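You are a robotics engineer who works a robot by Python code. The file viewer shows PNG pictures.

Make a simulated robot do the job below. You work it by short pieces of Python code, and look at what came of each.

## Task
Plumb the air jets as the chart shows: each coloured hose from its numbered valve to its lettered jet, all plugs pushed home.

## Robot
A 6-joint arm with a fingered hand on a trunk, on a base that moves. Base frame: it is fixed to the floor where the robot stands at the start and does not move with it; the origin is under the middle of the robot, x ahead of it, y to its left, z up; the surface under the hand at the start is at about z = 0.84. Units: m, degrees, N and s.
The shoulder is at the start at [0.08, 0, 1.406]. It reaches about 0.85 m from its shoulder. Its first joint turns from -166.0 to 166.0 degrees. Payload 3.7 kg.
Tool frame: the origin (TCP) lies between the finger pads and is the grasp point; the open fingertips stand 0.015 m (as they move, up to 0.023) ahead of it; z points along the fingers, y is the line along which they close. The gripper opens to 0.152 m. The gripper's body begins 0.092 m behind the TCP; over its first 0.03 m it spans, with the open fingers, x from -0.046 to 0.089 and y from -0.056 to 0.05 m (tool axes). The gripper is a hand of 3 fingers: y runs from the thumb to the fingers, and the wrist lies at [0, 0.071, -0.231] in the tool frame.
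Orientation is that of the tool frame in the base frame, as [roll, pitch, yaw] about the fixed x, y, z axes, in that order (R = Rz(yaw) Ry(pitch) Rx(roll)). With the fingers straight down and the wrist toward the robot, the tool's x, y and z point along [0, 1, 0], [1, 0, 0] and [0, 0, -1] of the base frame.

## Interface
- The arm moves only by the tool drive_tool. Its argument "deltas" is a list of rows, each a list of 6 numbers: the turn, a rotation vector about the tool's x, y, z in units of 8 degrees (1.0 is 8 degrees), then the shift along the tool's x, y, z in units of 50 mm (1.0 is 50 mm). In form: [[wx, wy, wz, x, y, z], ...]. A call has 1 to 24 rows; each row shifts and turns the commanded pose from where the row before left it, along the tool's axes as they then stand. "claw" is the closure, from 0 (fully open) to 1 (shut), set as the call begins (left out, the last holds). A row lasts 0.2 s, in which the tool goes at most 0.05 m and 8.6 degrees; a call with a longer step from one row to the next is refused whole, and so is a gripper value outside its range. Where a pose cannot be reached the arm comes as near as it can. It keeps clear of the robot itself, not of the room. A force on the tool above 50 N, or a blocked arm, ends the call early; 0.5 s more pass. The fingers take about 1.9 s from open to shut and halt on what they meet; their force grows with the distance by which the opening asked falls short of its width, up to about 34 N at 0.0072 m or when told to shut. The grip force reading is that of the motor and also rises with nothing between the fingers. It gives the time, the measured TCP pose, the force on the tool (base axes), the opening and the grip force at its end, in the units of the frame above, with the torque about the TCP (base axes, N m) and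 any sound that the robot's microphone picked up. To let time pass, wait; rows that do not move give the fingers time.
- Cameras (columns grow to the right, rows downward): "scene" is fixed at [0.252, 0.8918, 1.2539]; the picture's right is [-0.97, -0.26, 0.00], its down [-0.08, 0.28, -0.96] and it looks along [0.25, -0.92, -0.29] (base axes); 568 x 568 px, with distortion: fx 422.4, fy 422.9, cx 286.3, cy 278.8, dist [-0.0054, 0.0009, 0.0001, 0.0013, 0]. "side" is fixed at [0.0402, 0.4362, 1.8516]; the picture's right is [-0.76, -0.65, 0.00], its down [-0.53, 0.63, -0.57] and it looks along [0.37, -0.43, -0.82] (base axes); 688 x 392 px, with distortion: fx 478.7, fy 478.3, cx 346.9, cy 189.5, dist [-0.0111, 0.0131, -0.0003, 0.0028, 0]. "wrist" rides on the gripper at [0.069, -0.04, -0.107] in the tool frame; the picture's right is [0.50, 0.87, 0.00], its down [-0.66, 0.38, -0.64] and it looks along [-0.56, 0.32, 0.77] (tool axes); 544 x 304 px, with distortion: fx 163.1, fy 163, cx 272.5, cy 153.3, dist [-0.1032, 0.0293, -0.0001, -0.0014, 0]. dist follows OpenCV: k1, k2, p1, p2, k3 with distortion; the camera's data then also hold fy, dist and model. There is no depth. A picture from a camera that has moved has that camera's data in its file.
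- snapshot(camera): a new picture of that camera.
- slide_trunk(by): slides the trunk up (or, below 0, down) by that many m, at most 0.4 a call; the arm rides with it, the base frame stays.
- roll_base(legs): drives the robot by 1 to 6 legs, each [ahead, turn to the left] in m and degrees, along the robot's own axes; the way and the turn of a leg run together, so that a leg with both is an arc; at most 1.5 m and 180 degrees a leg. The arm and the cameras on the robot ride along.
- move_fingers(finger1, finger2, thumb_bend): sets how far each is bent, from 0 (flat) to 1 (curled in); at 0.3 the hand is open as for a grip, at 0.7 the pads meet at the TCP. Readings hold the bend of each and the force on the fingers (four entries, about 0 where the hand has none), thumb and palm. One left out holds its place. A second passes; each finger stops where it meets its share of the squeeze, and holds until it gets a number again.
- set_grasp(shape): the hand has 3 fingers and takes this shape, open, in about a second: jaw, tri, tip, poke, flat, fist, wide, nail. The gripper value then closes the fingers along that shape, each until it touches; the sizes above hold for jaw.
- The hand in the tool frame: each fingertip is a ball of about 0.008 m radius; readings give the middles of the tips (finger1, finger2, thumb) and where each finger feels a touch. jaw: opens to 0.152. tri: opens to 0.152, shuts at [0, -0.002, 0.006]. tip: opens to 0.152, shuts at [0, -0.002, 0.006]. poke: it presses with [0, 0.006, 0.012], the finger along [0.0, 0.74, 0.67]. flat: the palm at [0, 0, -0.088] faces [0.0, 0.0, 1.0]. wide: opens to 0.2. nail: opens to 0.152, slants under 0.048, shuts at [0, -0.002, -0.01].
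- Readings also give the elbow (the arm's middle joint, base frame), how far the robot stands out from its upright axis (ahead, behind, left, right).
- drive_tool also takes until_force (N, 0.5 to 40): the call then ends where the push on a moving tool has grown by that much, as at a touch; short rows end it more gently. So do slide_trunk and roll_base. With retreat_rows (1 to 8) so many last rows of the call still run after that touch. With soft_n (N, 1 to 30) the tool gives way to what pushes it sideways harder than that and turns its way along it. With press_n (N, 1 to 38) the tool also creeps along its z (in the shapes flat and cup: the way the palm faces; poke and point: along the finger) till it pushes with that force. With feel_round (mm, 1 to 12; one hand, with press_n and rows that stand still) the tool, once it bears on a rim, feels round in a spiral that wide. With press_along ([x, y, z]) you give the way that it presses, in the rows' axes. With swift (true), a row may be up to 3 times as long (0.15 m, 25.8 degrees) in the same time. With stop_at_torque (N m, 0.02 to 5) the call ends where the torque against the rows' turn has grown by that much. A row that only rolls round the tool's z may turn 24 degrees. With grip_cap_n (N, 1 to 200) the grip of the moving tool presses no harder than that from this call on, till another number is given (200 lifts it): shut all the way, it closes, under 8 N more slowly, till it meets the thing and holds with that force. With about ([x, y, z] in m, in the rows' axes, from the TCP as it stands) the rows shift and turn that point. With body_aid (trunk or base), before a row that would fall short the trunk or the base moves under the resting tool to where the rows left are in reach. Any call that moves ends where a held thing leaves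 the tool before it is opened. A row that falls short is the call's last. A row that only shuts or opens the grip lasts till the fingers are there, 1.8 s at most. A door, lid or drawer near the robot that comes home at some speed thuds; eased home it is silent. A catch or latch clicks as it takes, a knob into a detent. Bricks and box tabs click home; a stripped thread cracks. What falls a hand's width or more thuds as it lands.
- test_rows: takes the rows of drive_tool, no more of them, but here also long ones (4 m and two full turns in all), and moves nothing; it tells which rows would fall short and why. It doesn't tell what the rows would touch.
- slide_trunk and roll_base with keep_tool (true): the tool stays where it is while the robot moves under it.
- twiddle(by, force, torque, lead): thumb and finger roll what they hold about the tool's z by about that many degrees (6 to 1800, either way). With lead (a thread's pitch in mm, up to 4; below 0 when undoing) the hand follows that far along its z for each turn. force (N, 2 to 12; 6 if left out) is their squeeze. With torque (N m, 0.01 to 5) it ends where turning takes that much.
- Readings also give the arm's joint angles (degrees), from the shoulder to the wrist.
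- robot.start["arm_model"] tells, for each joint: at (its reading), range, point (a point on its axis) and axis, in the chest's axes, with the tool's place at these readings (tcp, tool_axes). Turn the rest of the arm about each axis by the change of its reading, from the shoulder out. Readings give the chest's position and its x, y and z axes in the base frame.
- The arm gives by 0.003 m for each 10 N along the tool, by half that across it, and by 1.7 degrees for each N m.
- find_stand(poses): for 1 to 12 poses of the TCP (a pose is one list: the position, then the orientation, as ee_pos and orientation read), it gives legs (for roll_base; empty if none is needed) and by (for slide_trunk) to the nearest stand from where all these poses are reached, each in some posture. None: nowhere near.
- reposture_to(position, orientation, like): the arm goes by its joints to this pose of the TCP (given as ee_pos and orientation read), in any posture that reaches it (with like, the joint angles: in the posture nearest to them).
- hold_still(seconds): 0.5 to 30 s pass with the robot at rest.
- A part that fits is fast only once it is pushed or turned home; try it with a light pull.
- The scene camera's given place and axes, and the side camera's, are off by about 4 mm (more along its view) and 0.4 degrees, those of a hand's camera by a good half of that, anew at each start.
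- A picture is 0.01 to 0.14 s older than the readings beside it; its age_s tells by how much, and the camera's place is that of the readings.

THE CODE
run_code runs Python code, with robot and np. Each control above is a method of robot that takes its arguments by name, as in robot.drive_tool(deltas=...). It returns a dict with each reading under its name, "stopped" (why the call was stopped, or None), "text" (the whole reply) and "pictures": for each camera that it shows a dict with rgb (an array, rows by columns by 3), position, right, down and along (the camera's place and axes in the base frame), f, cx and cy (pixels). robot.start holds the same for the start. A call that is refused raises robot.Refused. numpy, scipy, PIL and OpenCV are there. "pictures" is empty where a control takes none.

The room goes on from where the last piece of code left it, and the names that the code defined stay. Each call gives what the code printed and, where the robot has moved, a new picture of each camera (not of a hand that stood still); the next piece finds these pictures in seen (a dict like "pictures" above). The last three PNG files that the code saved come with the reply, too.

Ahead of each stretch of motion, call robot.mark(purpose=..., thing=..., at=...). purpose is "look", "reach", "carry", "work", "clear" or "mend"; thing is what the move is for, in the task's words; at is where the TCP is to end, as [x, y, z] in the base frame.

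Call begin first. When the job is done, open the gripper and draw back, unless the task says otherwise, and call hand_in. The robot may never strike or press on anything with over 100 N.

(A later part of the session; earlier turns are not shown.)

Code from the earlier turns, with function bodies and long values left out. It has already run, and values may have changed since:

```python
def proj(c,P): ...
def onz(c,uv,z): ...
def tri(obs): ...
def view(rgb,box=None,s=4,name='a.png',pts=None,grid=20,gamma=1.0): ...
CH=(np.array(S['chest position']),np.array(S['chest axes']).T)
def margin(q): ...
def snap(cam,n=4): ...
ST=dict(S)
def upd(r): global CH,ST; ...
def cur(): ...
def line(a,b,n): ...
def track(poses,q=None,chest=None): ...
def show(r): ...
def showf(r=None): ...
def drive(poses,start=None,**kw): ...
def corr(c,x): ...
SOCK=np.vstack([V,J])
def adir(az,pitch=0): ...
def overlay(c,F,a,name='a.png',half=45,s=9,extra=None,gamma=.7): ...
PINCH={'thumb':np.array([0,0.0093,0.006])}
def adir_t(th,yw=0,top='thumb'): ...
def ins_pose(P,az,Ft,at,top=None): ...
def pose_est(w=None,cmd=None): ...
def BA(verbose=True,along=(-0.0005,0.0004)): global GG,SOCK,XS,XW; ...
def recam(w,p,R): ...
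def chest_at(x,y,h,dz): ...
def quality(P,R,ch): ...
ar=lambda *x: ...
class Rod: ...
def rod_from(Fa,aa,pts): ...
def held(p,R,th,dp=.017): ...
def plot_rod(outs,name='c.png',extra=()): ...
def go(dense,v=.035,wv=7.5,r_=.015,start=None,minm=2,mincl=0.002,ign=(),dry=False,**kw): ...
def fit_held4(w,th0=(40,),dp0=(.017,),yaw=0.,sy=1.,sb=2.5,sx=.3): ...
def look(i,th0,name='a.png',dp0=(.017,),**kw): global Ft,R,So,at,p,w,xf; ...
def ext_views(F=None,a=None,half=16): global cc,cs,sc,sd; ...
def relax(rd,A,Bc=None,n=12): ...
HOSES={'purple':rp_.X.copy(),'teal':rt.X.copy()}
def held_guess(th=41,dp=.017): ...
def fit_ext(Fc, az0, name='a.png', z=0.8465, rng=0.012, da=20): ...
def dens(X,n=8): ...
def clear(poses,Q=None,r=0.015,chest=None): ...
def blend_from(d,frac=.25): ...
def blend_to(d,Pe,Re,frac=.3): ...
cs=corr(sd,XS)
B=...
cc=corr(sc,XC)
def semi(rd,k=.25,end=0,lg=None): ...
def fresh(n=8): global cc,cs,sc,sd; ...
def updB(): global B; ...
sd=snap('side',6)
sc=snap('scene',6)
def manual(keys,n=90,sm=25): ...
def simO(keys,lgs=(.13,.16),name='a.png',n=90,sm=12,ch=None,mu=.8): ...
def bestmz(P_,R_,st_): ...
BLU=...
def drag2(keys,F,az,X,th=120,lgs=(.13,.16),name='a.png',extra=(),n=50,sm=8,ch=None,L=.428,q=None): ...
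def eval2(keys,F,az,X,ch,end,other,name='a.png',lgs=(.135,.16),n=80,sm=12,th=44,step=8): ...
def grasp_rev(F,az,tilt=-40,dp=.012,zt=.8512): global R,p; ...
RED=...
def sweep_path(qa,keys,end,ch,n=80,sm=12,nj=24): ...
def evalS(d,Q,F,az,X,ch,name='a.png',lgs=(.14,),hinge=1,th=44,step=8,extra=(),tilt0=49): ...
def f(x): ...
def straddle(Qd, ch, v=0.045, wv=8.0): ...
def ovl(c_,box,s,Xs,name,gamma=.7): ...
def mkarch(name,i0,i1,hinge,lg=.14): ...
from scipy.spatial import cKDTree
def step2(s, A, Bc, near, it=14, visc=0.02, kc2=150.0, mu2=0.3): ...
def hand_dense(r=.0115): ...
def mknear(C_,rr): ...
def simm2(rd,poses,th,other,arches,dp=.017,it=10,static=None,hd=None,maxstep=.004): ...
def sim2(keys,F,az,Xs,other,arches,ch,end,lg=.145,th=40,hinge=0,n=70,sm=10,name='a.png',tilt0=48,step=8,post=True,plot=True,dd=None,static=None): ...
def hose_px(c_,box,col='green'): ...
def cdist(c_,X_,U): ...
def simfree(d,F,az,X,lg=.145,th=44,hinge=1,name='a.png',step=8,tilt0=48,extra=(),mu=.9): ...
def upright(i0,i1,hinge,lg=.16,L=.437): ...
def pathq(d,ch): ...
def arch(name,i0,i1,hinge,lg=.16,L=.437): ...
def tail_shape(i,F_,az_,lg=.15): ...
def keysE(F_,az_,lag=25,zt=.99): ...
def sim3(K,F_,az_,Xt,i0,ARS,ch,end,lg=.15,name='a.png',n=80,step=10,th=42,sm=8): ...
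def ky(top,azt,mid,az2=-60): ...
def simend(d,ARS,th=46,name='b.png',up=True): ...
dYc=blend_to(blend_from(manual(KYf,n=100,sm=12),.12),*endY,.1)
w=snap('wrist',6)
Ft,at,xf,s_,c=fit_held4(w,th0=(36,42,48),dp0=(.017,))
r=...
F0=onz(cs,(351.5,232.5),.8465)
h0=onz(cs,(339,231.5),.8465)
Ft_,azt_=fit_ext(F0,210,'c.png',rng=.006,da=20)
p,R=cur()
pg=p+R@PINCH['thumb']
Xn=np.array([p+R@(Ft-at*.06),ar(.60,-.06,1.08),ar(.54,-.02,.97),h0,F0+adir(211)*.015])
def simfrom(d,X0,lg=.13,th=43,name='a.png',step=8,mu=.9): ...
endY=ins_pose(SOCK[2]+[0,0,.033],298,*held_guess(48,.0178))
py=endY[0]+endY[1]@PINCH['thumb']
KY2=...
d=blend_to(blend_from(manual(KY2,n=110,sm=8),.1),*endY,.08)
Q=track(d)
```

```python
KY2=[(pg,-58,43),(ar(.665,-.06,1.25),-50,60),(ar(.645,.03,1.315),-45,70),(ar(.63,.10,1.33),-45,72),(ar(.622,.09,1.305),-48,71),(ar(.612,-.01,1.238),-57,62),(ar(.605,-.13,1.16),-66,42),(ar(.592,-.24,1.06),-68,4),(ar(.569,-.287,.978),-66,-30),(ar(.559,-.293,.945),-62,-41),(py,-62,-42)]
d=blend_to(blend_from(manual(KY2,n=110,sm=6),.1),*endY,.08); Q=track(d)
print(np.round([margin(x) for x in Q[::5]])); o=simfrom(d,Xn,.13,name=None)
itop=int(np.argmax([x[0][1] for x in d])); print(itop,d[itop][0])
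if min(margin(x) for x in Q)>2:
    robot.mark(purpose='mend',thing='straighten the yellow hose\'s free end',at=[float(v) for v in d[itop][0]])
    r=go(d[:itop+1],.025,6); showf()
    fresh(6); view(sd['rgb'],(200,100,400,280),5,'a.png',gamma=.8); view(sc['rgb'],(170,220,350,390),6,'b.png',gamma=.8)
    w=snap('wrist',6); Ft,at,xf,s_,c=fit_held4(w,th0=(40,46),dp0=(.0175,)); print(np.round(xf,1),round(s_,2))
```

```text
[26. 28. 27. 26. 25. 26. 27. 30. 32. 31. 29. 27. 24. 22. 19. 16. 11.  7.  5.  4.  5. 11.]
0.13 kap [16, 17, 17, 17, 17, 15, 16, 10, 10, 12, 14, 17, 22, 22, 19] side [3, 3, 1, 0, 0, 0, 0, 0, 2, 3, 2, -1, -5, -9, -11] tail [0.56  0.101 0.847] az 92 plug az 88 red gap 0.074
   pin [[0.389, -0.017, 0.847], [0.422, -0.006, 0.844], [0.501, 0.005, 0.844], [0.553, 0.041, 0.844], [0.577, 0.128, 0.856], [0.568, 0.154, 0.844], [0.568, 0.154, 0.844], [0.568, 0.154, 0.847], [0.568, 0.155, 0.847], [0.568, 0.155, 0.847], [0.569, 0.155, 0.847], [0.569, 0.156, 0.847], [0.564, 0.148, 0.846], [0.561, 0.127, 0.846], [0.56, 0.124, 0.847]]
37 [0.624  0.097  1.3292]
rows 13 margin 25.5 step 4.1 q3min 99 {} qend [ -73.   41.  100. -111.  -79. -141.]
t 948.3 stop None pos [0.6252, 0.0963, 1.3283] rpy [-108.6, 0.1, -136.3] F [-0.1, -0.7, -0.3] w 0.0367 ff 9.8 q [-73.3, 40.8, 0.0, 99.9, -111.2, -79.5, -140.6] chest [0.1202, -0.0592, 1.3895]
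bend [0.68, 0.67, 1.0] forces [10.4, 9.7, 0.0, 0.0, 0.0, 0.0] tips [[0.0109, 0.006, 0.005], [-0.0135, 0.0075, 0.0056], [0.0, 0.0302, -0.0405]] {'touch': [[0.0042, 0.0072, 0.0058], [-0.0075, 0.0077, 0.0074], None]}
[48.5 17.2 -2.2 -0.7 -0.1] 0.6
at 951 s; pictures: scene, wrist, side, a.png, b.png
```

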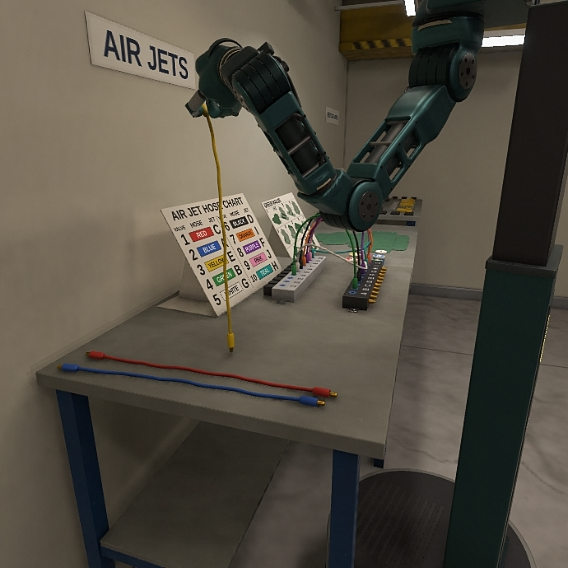

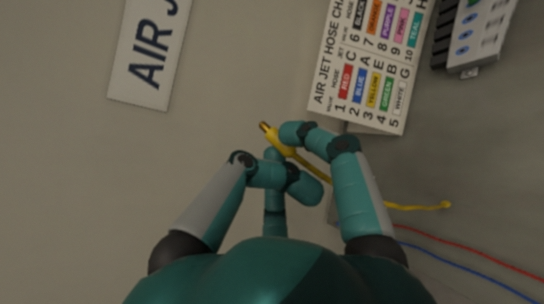

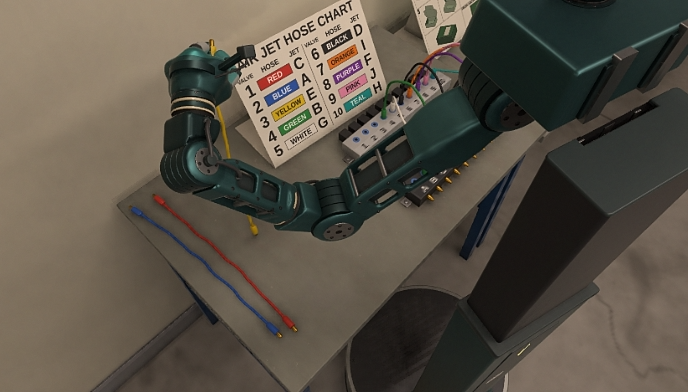

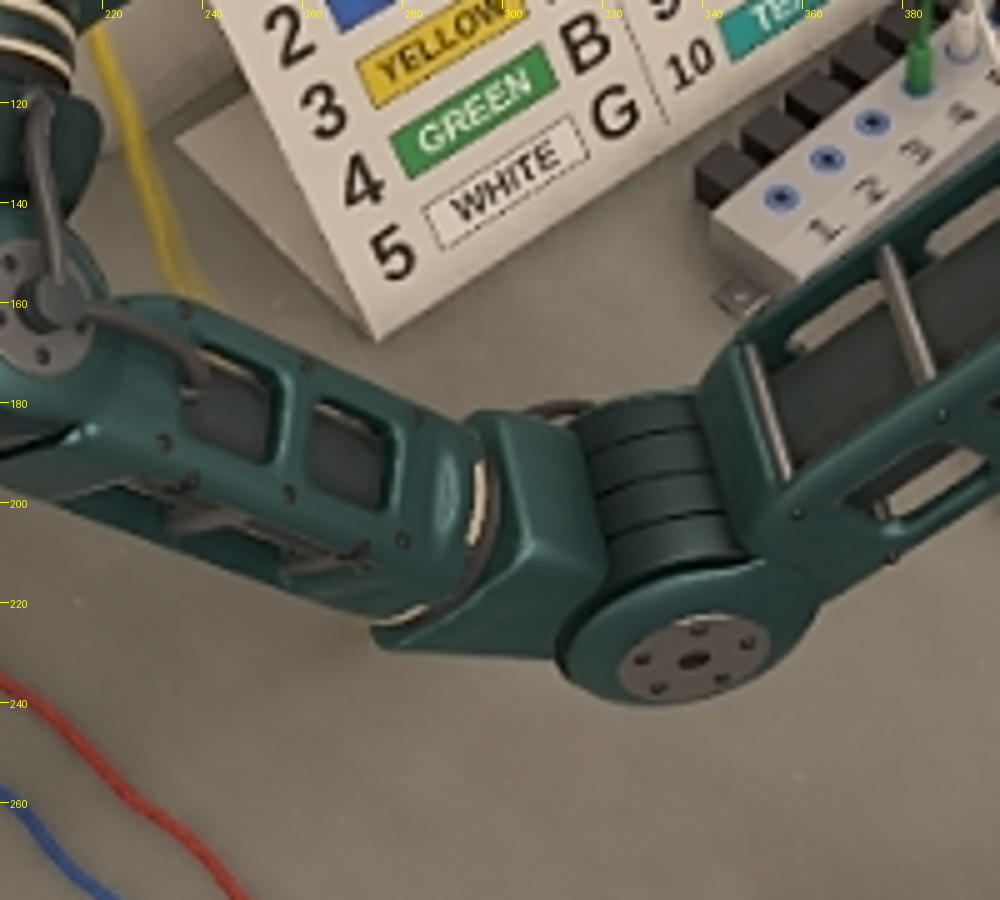

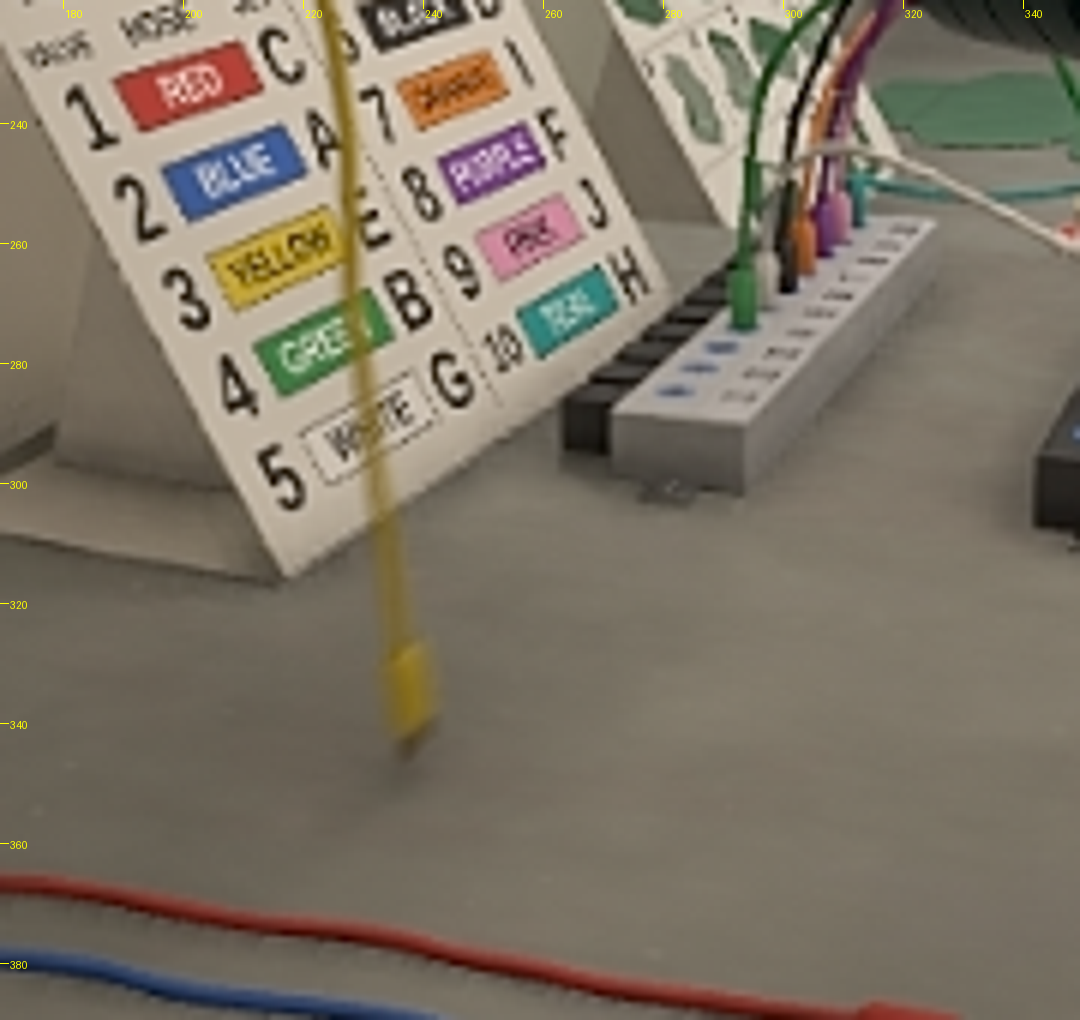

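```python
s1=robot.snapshot(camera='scene')['pictures']['scene']; s2=robot.snapshot(camera='side')['pictures']['side']
p,R=cur(); pg=p+R@PINCH['thumb']
endY=ins_pose(SOCK[2]+[0,0,.033],297,*held_guess(51,.0175)); py=endY[0]+endY[1]@PINCH['thumb']
KY3=[(pg,-46,71.5),(ar(.628,.085,1.31),-47,72),(ar(.622,.04,1.283),-52,68),(ar(.614,-.02,1.24),-58,62),(ar(.606,-.13,1.16),-66,43),(ar(.592,-.24,1.06),-68,6),(ar(.569,-.287,.978),-66,-27),(ar(.559,-.293,.945),-63,-38),(py,-63,-39)]
d=blend_to(blend_from(manual(KY3,n=80,sm=6),.1),*endY,.1); Q=track(d); print(np.round([margin(x) for x in Q[::5]]))
robot.mark(purpose='carry',thing='yellow hose to valve 3',at=[float(v) for v in endY[0]])
r=go(d[:30],.02,6); showf()
fresh(4); view(sd['rgb'],(200,130,400,290),5,'a.png',gamma=.8); view(sc['rgb'],(170,220,350,390),6,'b.png',gamma=.8)
w=snap('wrist',4); Ft,at,xf,s_,c=fit_held4(w,th0=(46,52),dp0=(.0175,)); print(np.round(xf,1),round(s_,2))
```

```text
[31. 32. 31. 29. 27. 25. 22. 20. 17. 13. 10.  7.  5.  5.  7. 12.]
rows 12 margin 22.9 step 2.6 q3min 100 {} qend [ -53.   28.  116.  -96.  -92. -144.]
t 954.8 stop None pos [0.6089, -0.0782, 1.2072] rpy [-128.2, -0.2, -152.0] F [-0.7, -1.3, -0.6] w 0.0366 ff 9.9 q [-53.3, 27.7, 0.0, 116.5, -95.7, -91.8, -144.6] chest [0.12, -0.0593, 1.3895]
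bend [0.68, 0.67, 1.0] forces [10.1, 9.7, 0.0, 0.0, 0.0, 0.1] tips [[0.0109, 0.006, 0.005], [-0.0135, 0.0075, 0.0056], [0.0, 0.0302, -0.0405]] {'touch': [[0.005, 0.0073, 0.0061], [-0.0082, 0.0076, 0.0076], None]}
[48.5 17.2 -2.  -0.7 -0.1] 0.59
at 957 s; pictures: scene, wrist, side, a.png, b.png
```

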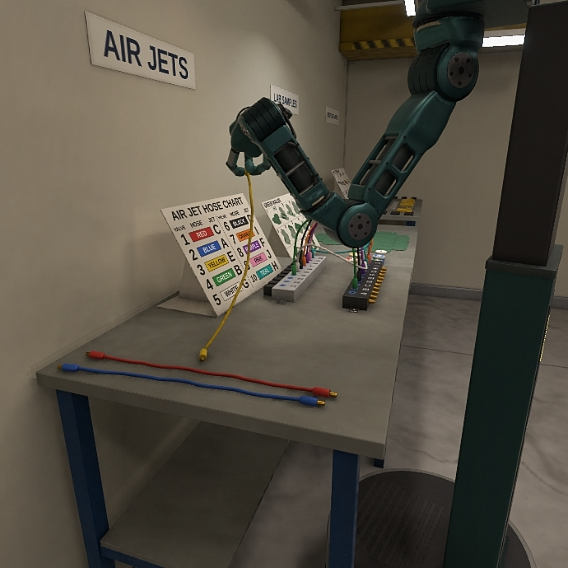

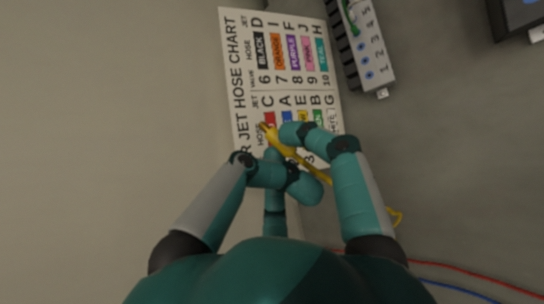

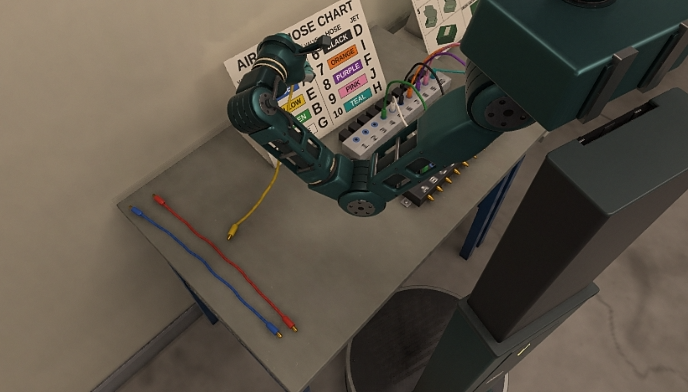

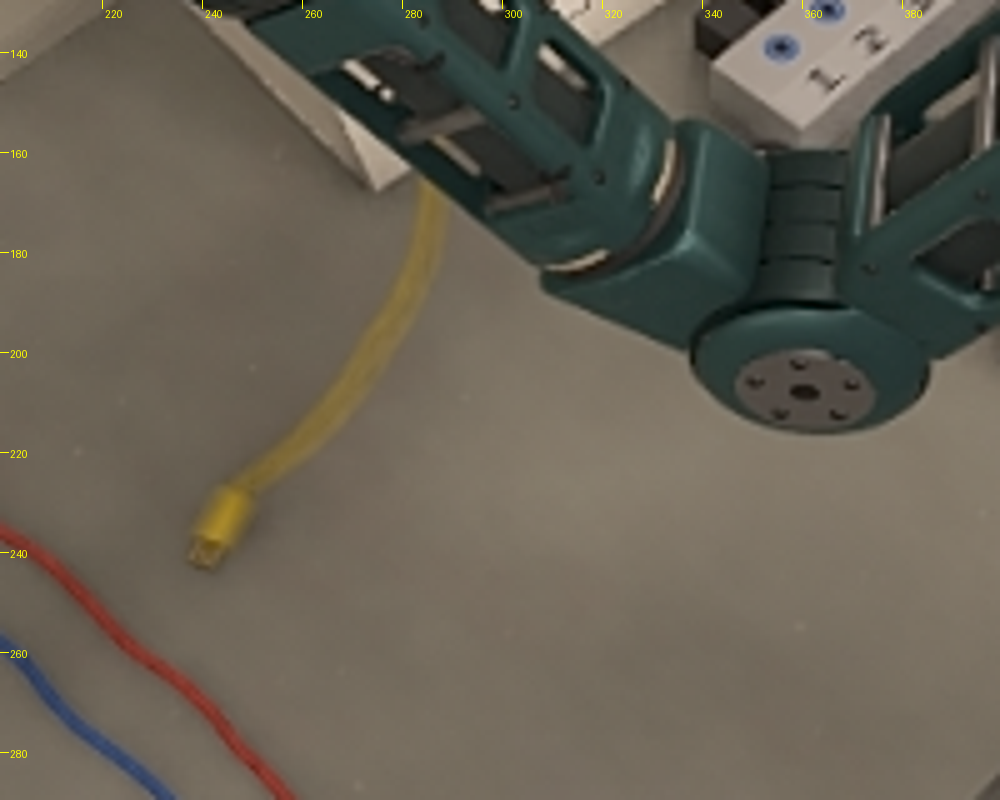

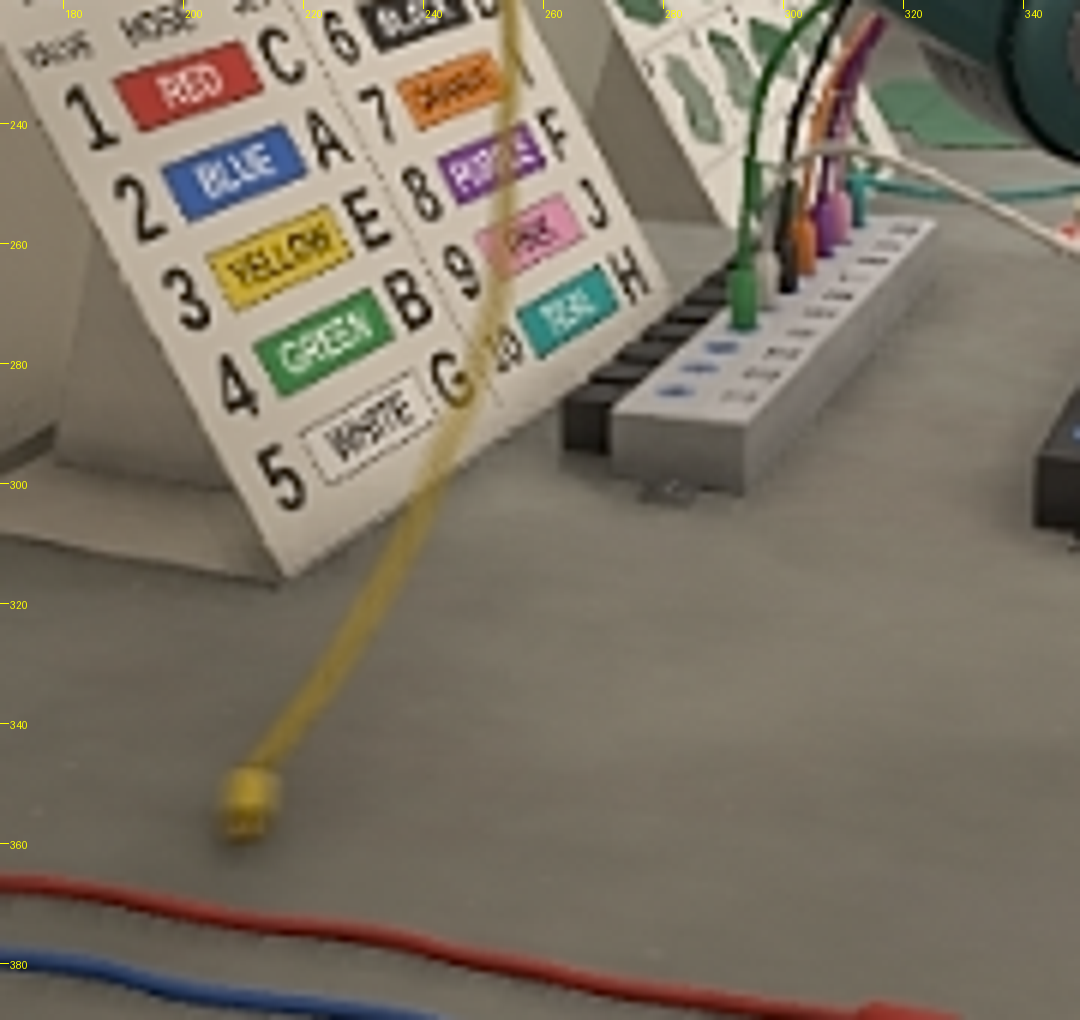

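```python
endY=ins_pose(SOCK[2]+[0,0,.033],297,*held_guess(51,.0173))
rest=blend_to(blend_from(d[29:],.25),*endY,.2)
r=go(rest,.022,6); showf()
if r is not None: look(2,(47,53),dp0=(.0173,))
```

```text
rows 21 margin 4.7 step 19.3 q3min 17 {'valve': (0.0408, 20, 0), 'chart': (0.0525, 20, 12), 'plugs': (0.0168, 20, 10)} qend [  19.   56.   18.    5.  -84. -156.]
t 962.7 stop None pos [0.5633, -0.3044, 0.9252] rpy [129.4, 0.4, -153.1] F [0.6, 0.1, -0.2] w 0.0368 ff 9.7 q [18.8, 52.9, 0.0, 26.8, 4.8, -89.2, -155.8] chest [0.1214, -0.0598, 1.3878]
bend [0.69, 0.67, 1.0] forces [9.9, 9.4, 0.1, 0.0, 0.0, 0.0] tips [[0.0105, 0.006, 0.0052], [-0.0135, 0.0075, 0.0056], [0.0, 0.0302, -0.0405]] {'touch': [[0.0055, 0.0065, 0.0062], [-0.0084, 0.0085, 0.0064], None]}
fit [86.2 13.7 -0.6  0.1 -0. ] 0.26 rings [1.6 3.  0. ] [('arcs', np.float64(0.4))] | tip-socket mm [  8.3 -20.   29.7] axis deg [ 15.3 -29.7]
at 963 s; pictures: scene, wrist, side, a.png
```

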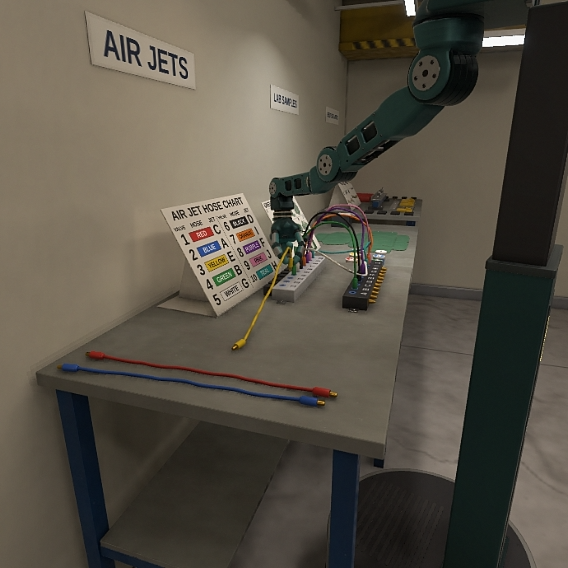

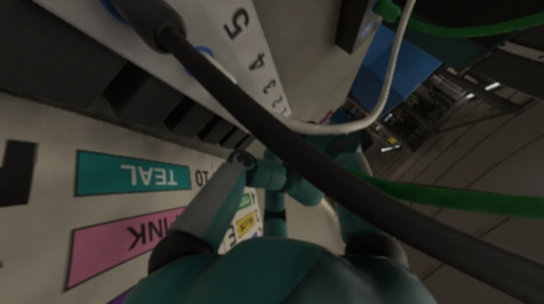

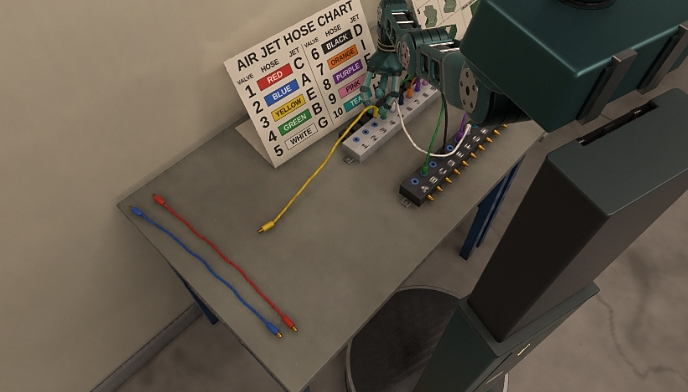

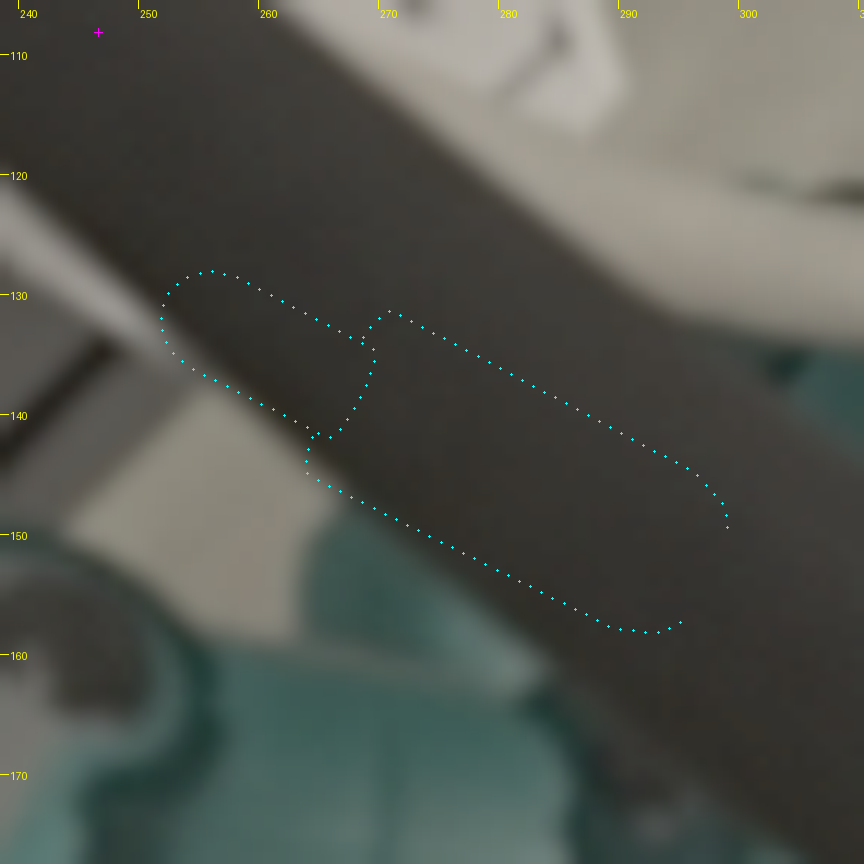

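```python
Ft,at=held_guess(51,.0173); p,R=pose_est(); So=SOCK[2].copy(); ext_views(half=18)
def sight(P_,R_,tg):
    c0=P_+R_@ar(.069,-.04,-.107); L=np.linspace(c0,tg,60)[:-6]; out={}
    for n in ('black','white','green','orange','purple'):
        X=dens(HOSES[n],8); D=np.linalg.norm(L[:,None]-X,axis=2); rad=np.where(np.minimum(np.linalg.norm(X-X[0],axis=1),np.linalg.norm(X-X[-1],axis=1))<.045,.007,.003)
        out[n]=float(np.min((D-rad)/np.linalg.norm(L-c0,axis=1).clip(.01)[:,None]))*163
    return {k:int(v) for k,v in out.items() if v<25}
for l in (280,285,290,297,303,308,312):
    for z in (.033,.019):
        P_,R_=ins_pose(SOCK[2]+[0,0,z],l,Ft,at); print(l,z,'tip',sight(P_,R_,P_+R_@(Ft+at*.012)),'body',sight(P_,R_,P_+R_@(Ft-at*.005)),'sock',sight(P_,R_,SOCK[2]),bestmz(P_,R_,B))
```

```text
280 0.033 tip {'white': 17, 'green': 8} body {'white': 5, 'green': 9} sock {'green': 5}  18[-0.05,+0.02]
280 0.019 tip {'green': 5} body {'white': 24, 'green': 8} sock {'green': 5}  18[-0.08,-0.01]
285 0.033 tip {'white': 8, 'green': 5} body {'white': -1, 'green': 5} sock {'white': 20, 'green': 1}  18[-0.08,-0.01]
285 0.019 tip {'white': 23, 'green': 1} body {'white': 16, 'green': 5} sock {'white': 21, 'green': 1}  15[-0.08,-0.01]
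290 0.033 tip {'white': 0, 'green': 1} body {'white': 0, 'green': 0} sock {'white': 8, 'green': -2}  13[-0.08,-0.01]
290 0.019 tip {'white': 10, 'green': -3} body {'white': 5, 'green': 2} sock {'white': 10, 'green': -2}  16[-0.08,-0.05]
297 0.033 tip {'black': 0, 'white': 2, 'green': -2} body {'black': 1, 'white': 11, 'green': -1} sock {'black': -2, 'white': -2, 'green': -8}  15[-0.08,-0.05]
297 0.019 tip {'black': -5, 'white': -2, 'green': -8} body {'black': -6, 'white': -1, 'green': -2} sock {'black': -8, 'white': -4, 'green': -8}  13[-0.08,-0.05]
303 0.033 tip {'white': 15, 'green': 1} body {'white': 23, 'green': 3} sock {'white': 12, 'green': -4}  12[-0.08,-0.05]
303 0.019 tip {'white': 11, 'green': -4} body {'white': 14, 'green': 1} sock {'white': 7, 'green': -4}  12[-0.12,-0.05]
308 0.033 tip {'green': 4} body {'green': 7} sock {'white': 22, 'green': 0}   8[-0.08,-0.05]
308 0.019 tip {'white': 20, 'green': 0} body {'green': 3} sock {'white': 17, 'green': 0}   8[-0.12,-0.08]
312 0.033 tip {'green': 6} body {'green': 11} sock {'green': 3}   5[-0.08,-0.05]
312 0.019 tip {'green': 3} body {'green': 6} sock {'green': 3}   6[-0.12,-0.08]
at 968 s; pictures: b.png
```

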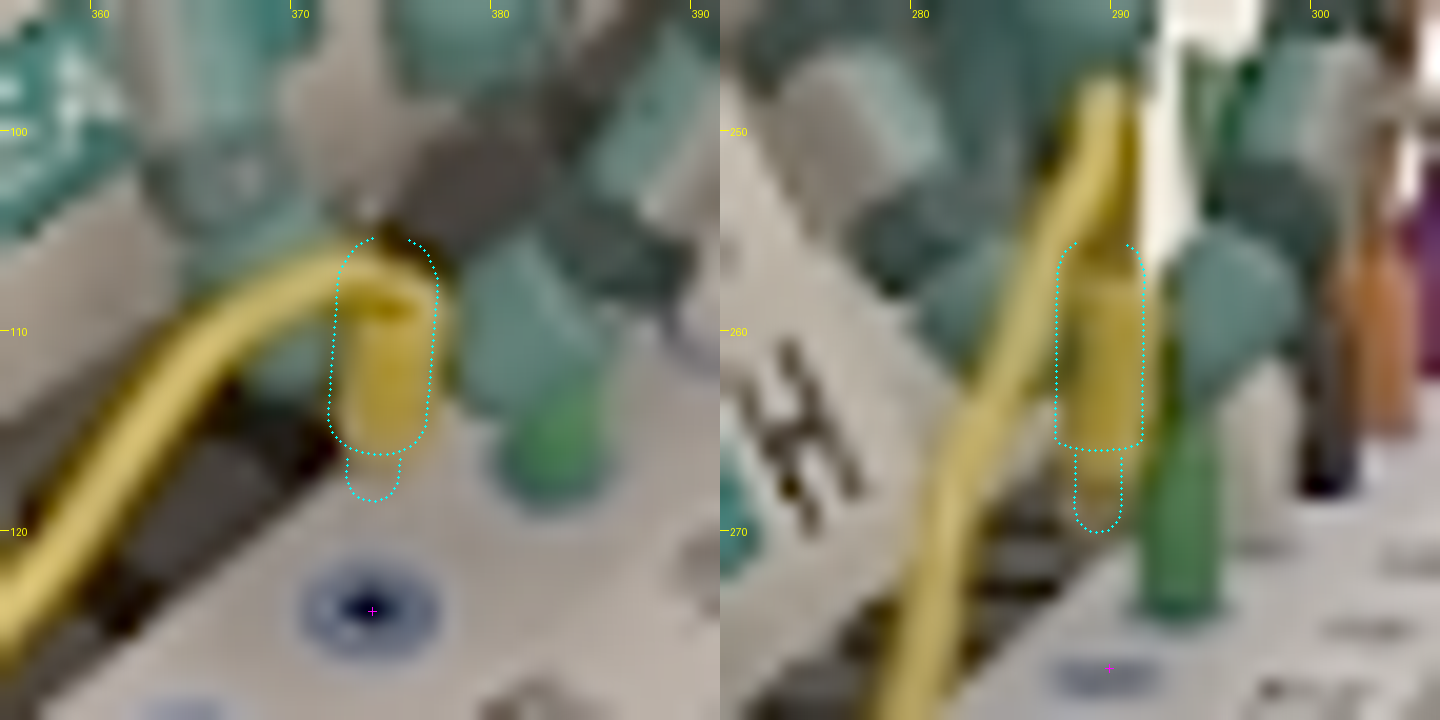

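```python
robot.mark(purpose='carry',thing='yellow hose to valve 3',at=[float(v) for v in ins_pose(SOCK[2]+[0,0,.029],307,Ft,at)[0]])
r=upd(robot.slide_trunk(by=-.062,keep_tool=True)); show(r)
p,R=pose_est(); P2,R2=ins_pose(SOCK[2]+[0,0,.029],307,Ft,at)
r=drive(line((p,R),(P2,R2),3)+[(P2,R2)],start=(p,R)); showf()
look(2,(47,53),dp0=(.0173,))
```

```text
t 969.4 stop None pos [0.5631, -0.3039, 0.9271] rpy [129.2, 0.4, -153.0] F [0.0, 1.2, 0.5] w 0.0371 ff 8.6 q [18.8, 49.1, 0.0, 48.2, 5.1, -107.0, -154.2] chest [0.1208, -0.0598, 1.3257]
t 970.5 stop None pos [0.5631, -0.3027, 0.9185] rpy [129.0, -0.4, -143.0] F [0.1, -0.8, 0.4] w 0.0369 ff 8.5 q [16.1, 52.5, 0.0, 39.4, 2.9, -102.4, -162.2] chest [0.1207, -0.0598, 1.3256]
bend [0.7, 0.68, 1.0] forces [8.4, 8.4, 0.0, 0.1, 0.0, 0.0] tips [[0.0088, 0.0039, 0.0046], [-0.0112, 0.0074, 0.005], [0.0, 0.0302, -0.0412]] {'touch': [[0.0044, 0.0049, 0.0089], [-0.0069, 0.0083, 0.0086], None]}
fit [82.4 15.7 -7.6 -0.3 -0.3] 0.55 rings [0.1 2.9 0. ] [('arcs', np.float64(11.8))] | tip-socket mm [  7.2 -13.6  15.2] axis deg [ 17.9 -23.9]
at 971 s; pictures: scene, wrist, side, a.png
```

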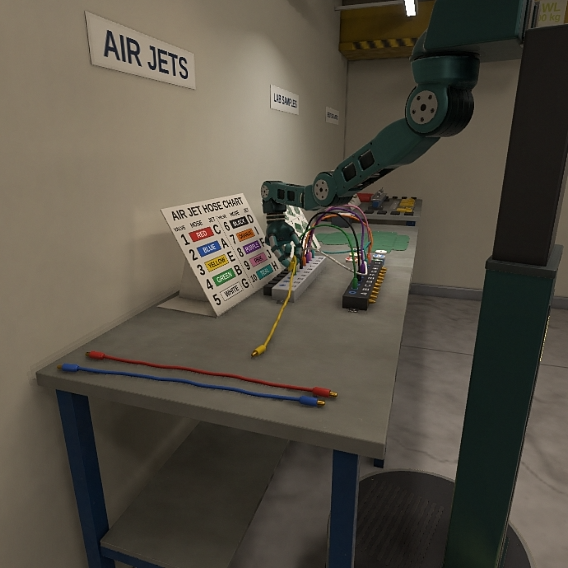

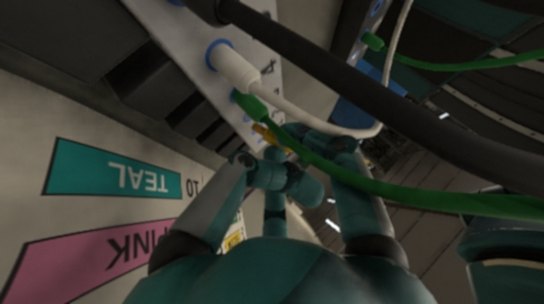

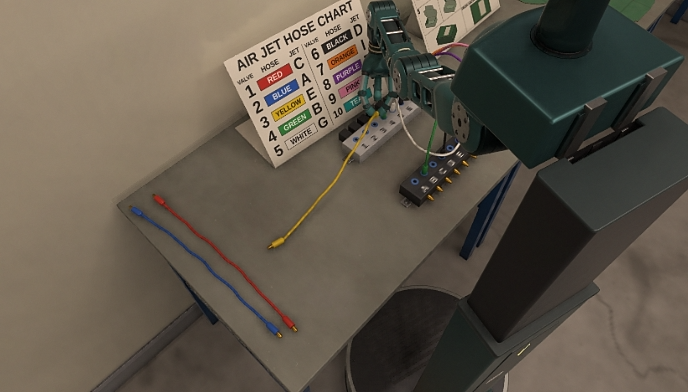

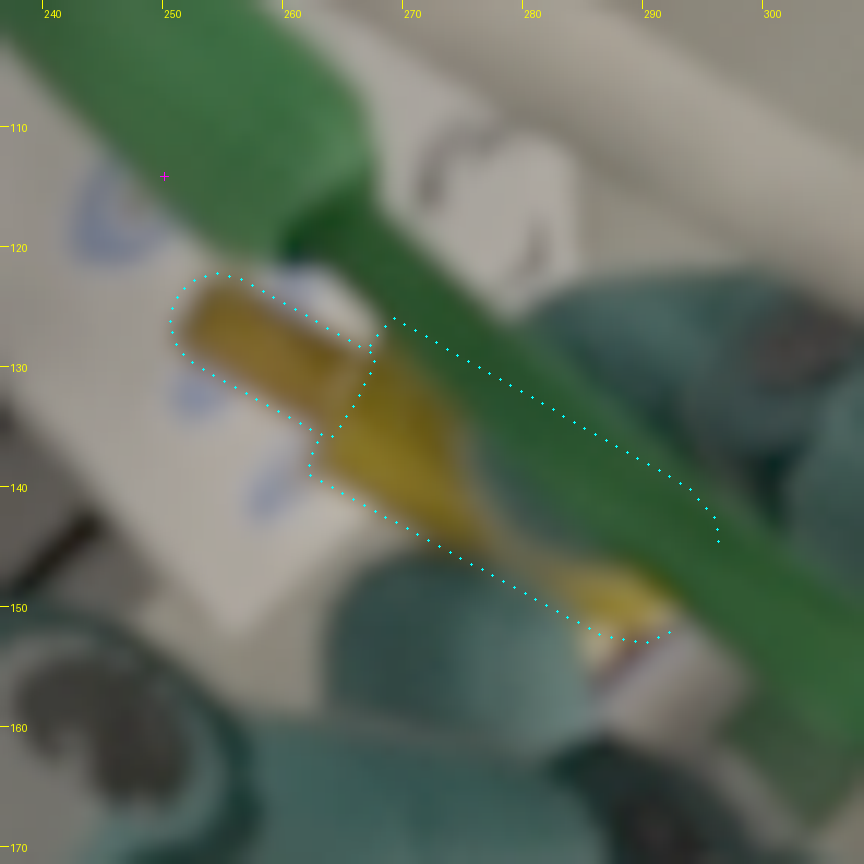

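```python
p,R=cur(); P2=p+ar(-.005,.020,-.018)
robot.mark(purpose='mend',thing='set the slipping yellow plug down on the valve block',at=[float(v) for v in P2])
r=drive(line((p,R),(P2,R),4)); showf()
r=upd(robot.move_fingers(finger1=.645,finger2=.645)); showf()
fresh(4); view(sd['rgb'],(230,70,420,270),5,'a.png',gamma=.8); view(sc['rgb'],(210,220,350,390),6,'b.png',gamma=.8)
```

```text
t 971.7 stop None pos [0.557, -0.283, 0.9021] rpy [128.7, -0.3, -143.0] F [-0.2, 0.4, 2.6] w 0.0372 ff 9.0 q [14.9, 47.7, 0.0, 45.4, 3.4, -103.9, -160.8] chest [0.1182, -0.0587, 1.3252]
bend [0.7, 0.68, 1.0] forces [9.2, 8.6, 0.1, 0.0, 0.1, 0.1] tips [[0.0088, 0.0039, 0.0046], [-0.0118, 0.007, 0.005], [0.0, 0.0302, -0.0412]] {'touch': [[0.005, 0.0076, 0.01], [-0.007, 0.0075, 0.0109], None]}
bend [0.64, 0.64, 1.0] forces [0.0, 0.0, 0.0, 0.0, 0.1, 0.0] tips [[0.0177, 0.0104, 0.006], [-0.018, 0.0106, 0.0063], [0.0003, 0.0297, -0.0413]] {}
at 973 s; pictures: scene, wrist, side, a.png, b.png
```

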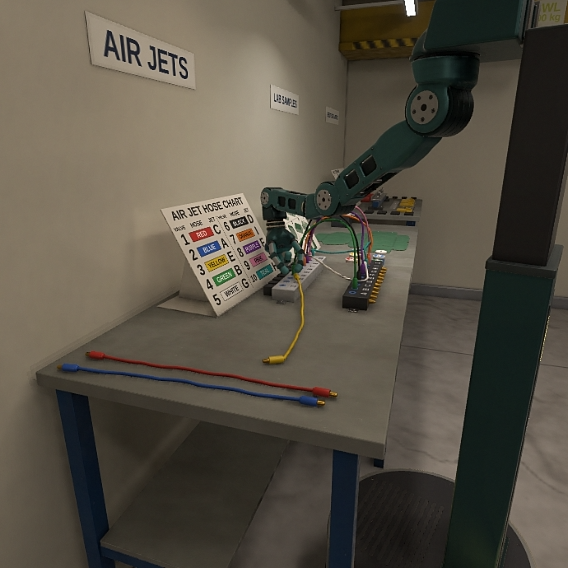

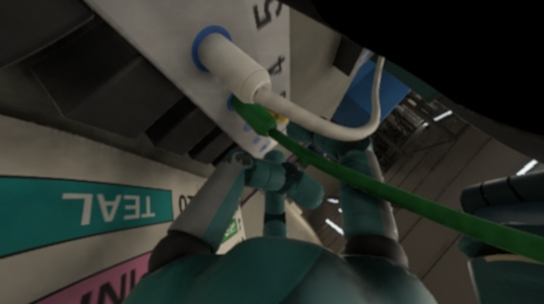

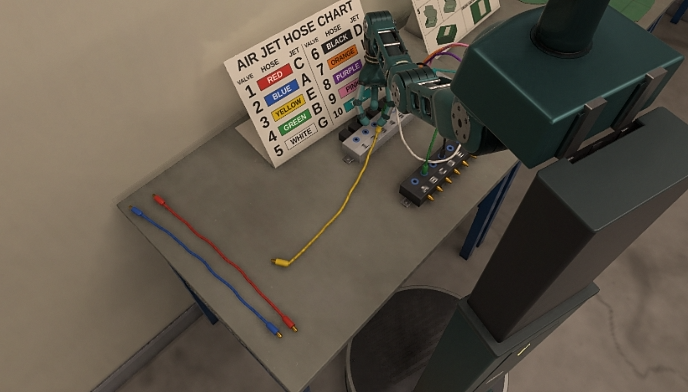

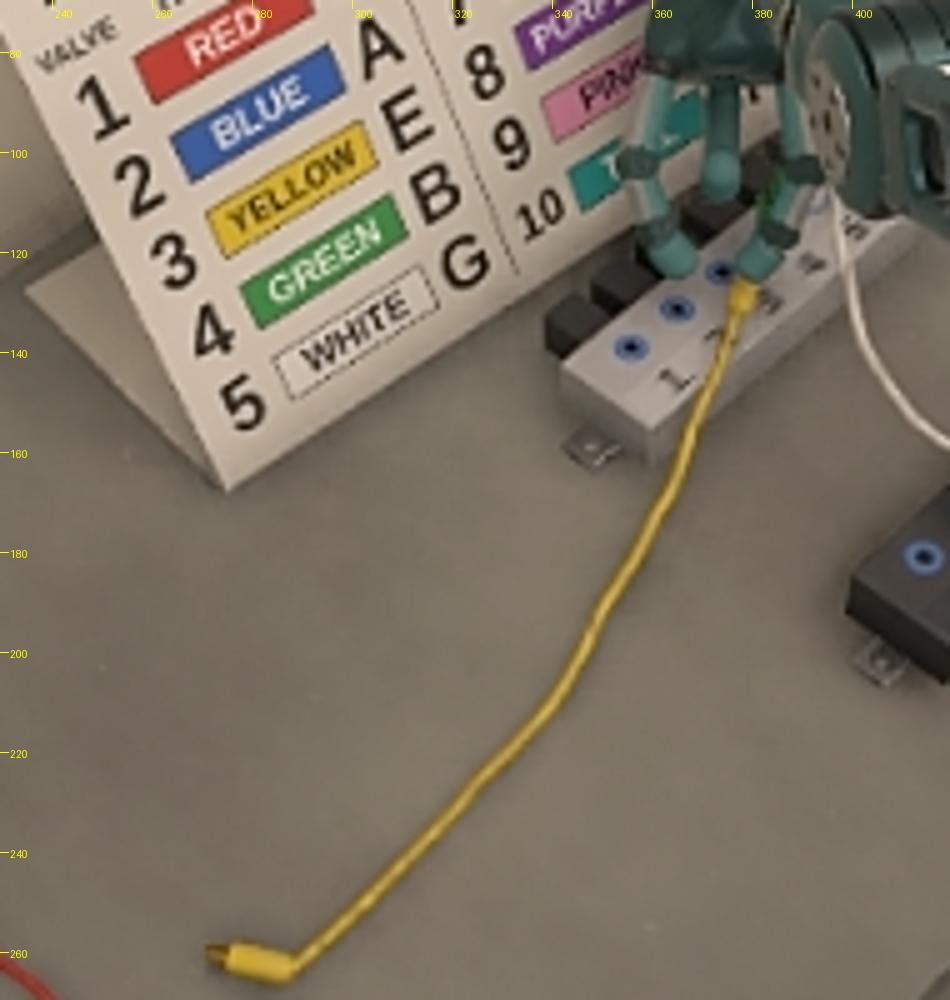

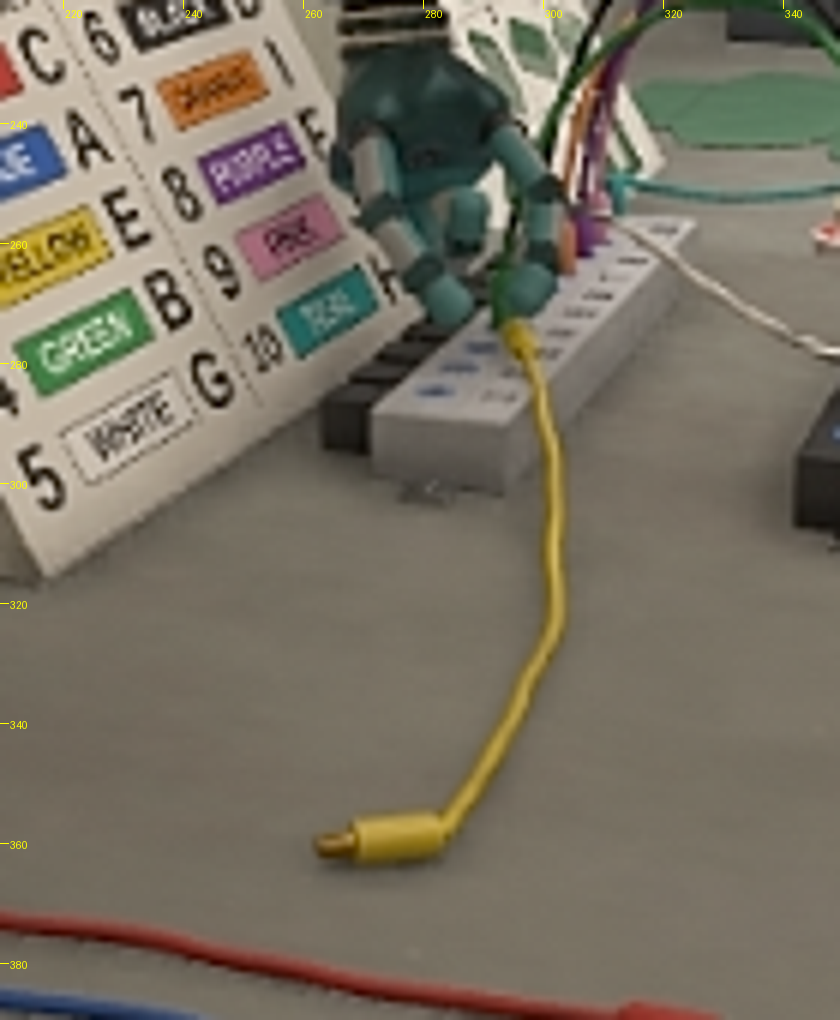

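```python
fresh(10); w=snap('wrist',8); p,R=pose_est(w); cw=corr(recam(w,p,R),XW)
rear=onz(cs,(377.3,132.3),.8818); h2=onz(cs,(373,143),.879); print(rear,h2,np.degrees(np.arctan2(*(rear-h2)[1::-1])))
print(tri([(cs,(377.3,132.3)),(cc,(296,278))]))
for th in (42,46,50):
    for l in (304,307,310):
        row=[]
        for dz in (-.03,-.05,-.07,-.09):
            ch_=chest_at(*B,dz); row.append('%3d/%3d'%tuple(quality(*ins_pose(SOCK[2]+[0,0,z],l,*held_guess(th,.017)),ch_)[0] for z in (.028,-.005)))
        print(th,l,row)
view(sd['rgb'],(350,100,410,160),16,'a.png',gamma=.8,grid=10); view(w['rgb'],(200,60,340,180),8,'b.png',gamma=.6,pts=proj(cw,SOCK[:5]))
```

```text
[ 0.5299 -0.2713  0.8818] [ 0.5168 -0.237   0.879 ] -69.21299911143802
(array([ 0.5349, -0.2745,  0.8783]), [array([-0.9, -0.7]), array([0.9, 0.4])])
42 304 [' 12/ 12', ' 12/ 12', ' 10/ 12', '  6/ 12']
42 307 [' 10/ 10', ' 10/ 10', ' 10/ 10', '  7/ 10']
42 310 ['  7/  7', '  7/  7', '  7/  7', '  7/  7']
46 304 [' 11/ -2', ' 12/ 11', ' 11/ 12', '  7/ 12']
46 307 ['  9/-99', '  9/  9', '  9/  9', '  8/  9']
46 310 ['  7/-99', '  7/  7', '  7/  7', '  7/  7']
50 304 ['-99/-99', ' 11/-99', ' 11/  2', ' 10/ 11']
50 307 ['-99/-99', '  8/-99', '  9/-99', '  9/  9']
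50 310 ['-99/-99', '  4/-99', '  7/-99', '  7/  6']
at 973 s; pictures: a.png, b.png
```

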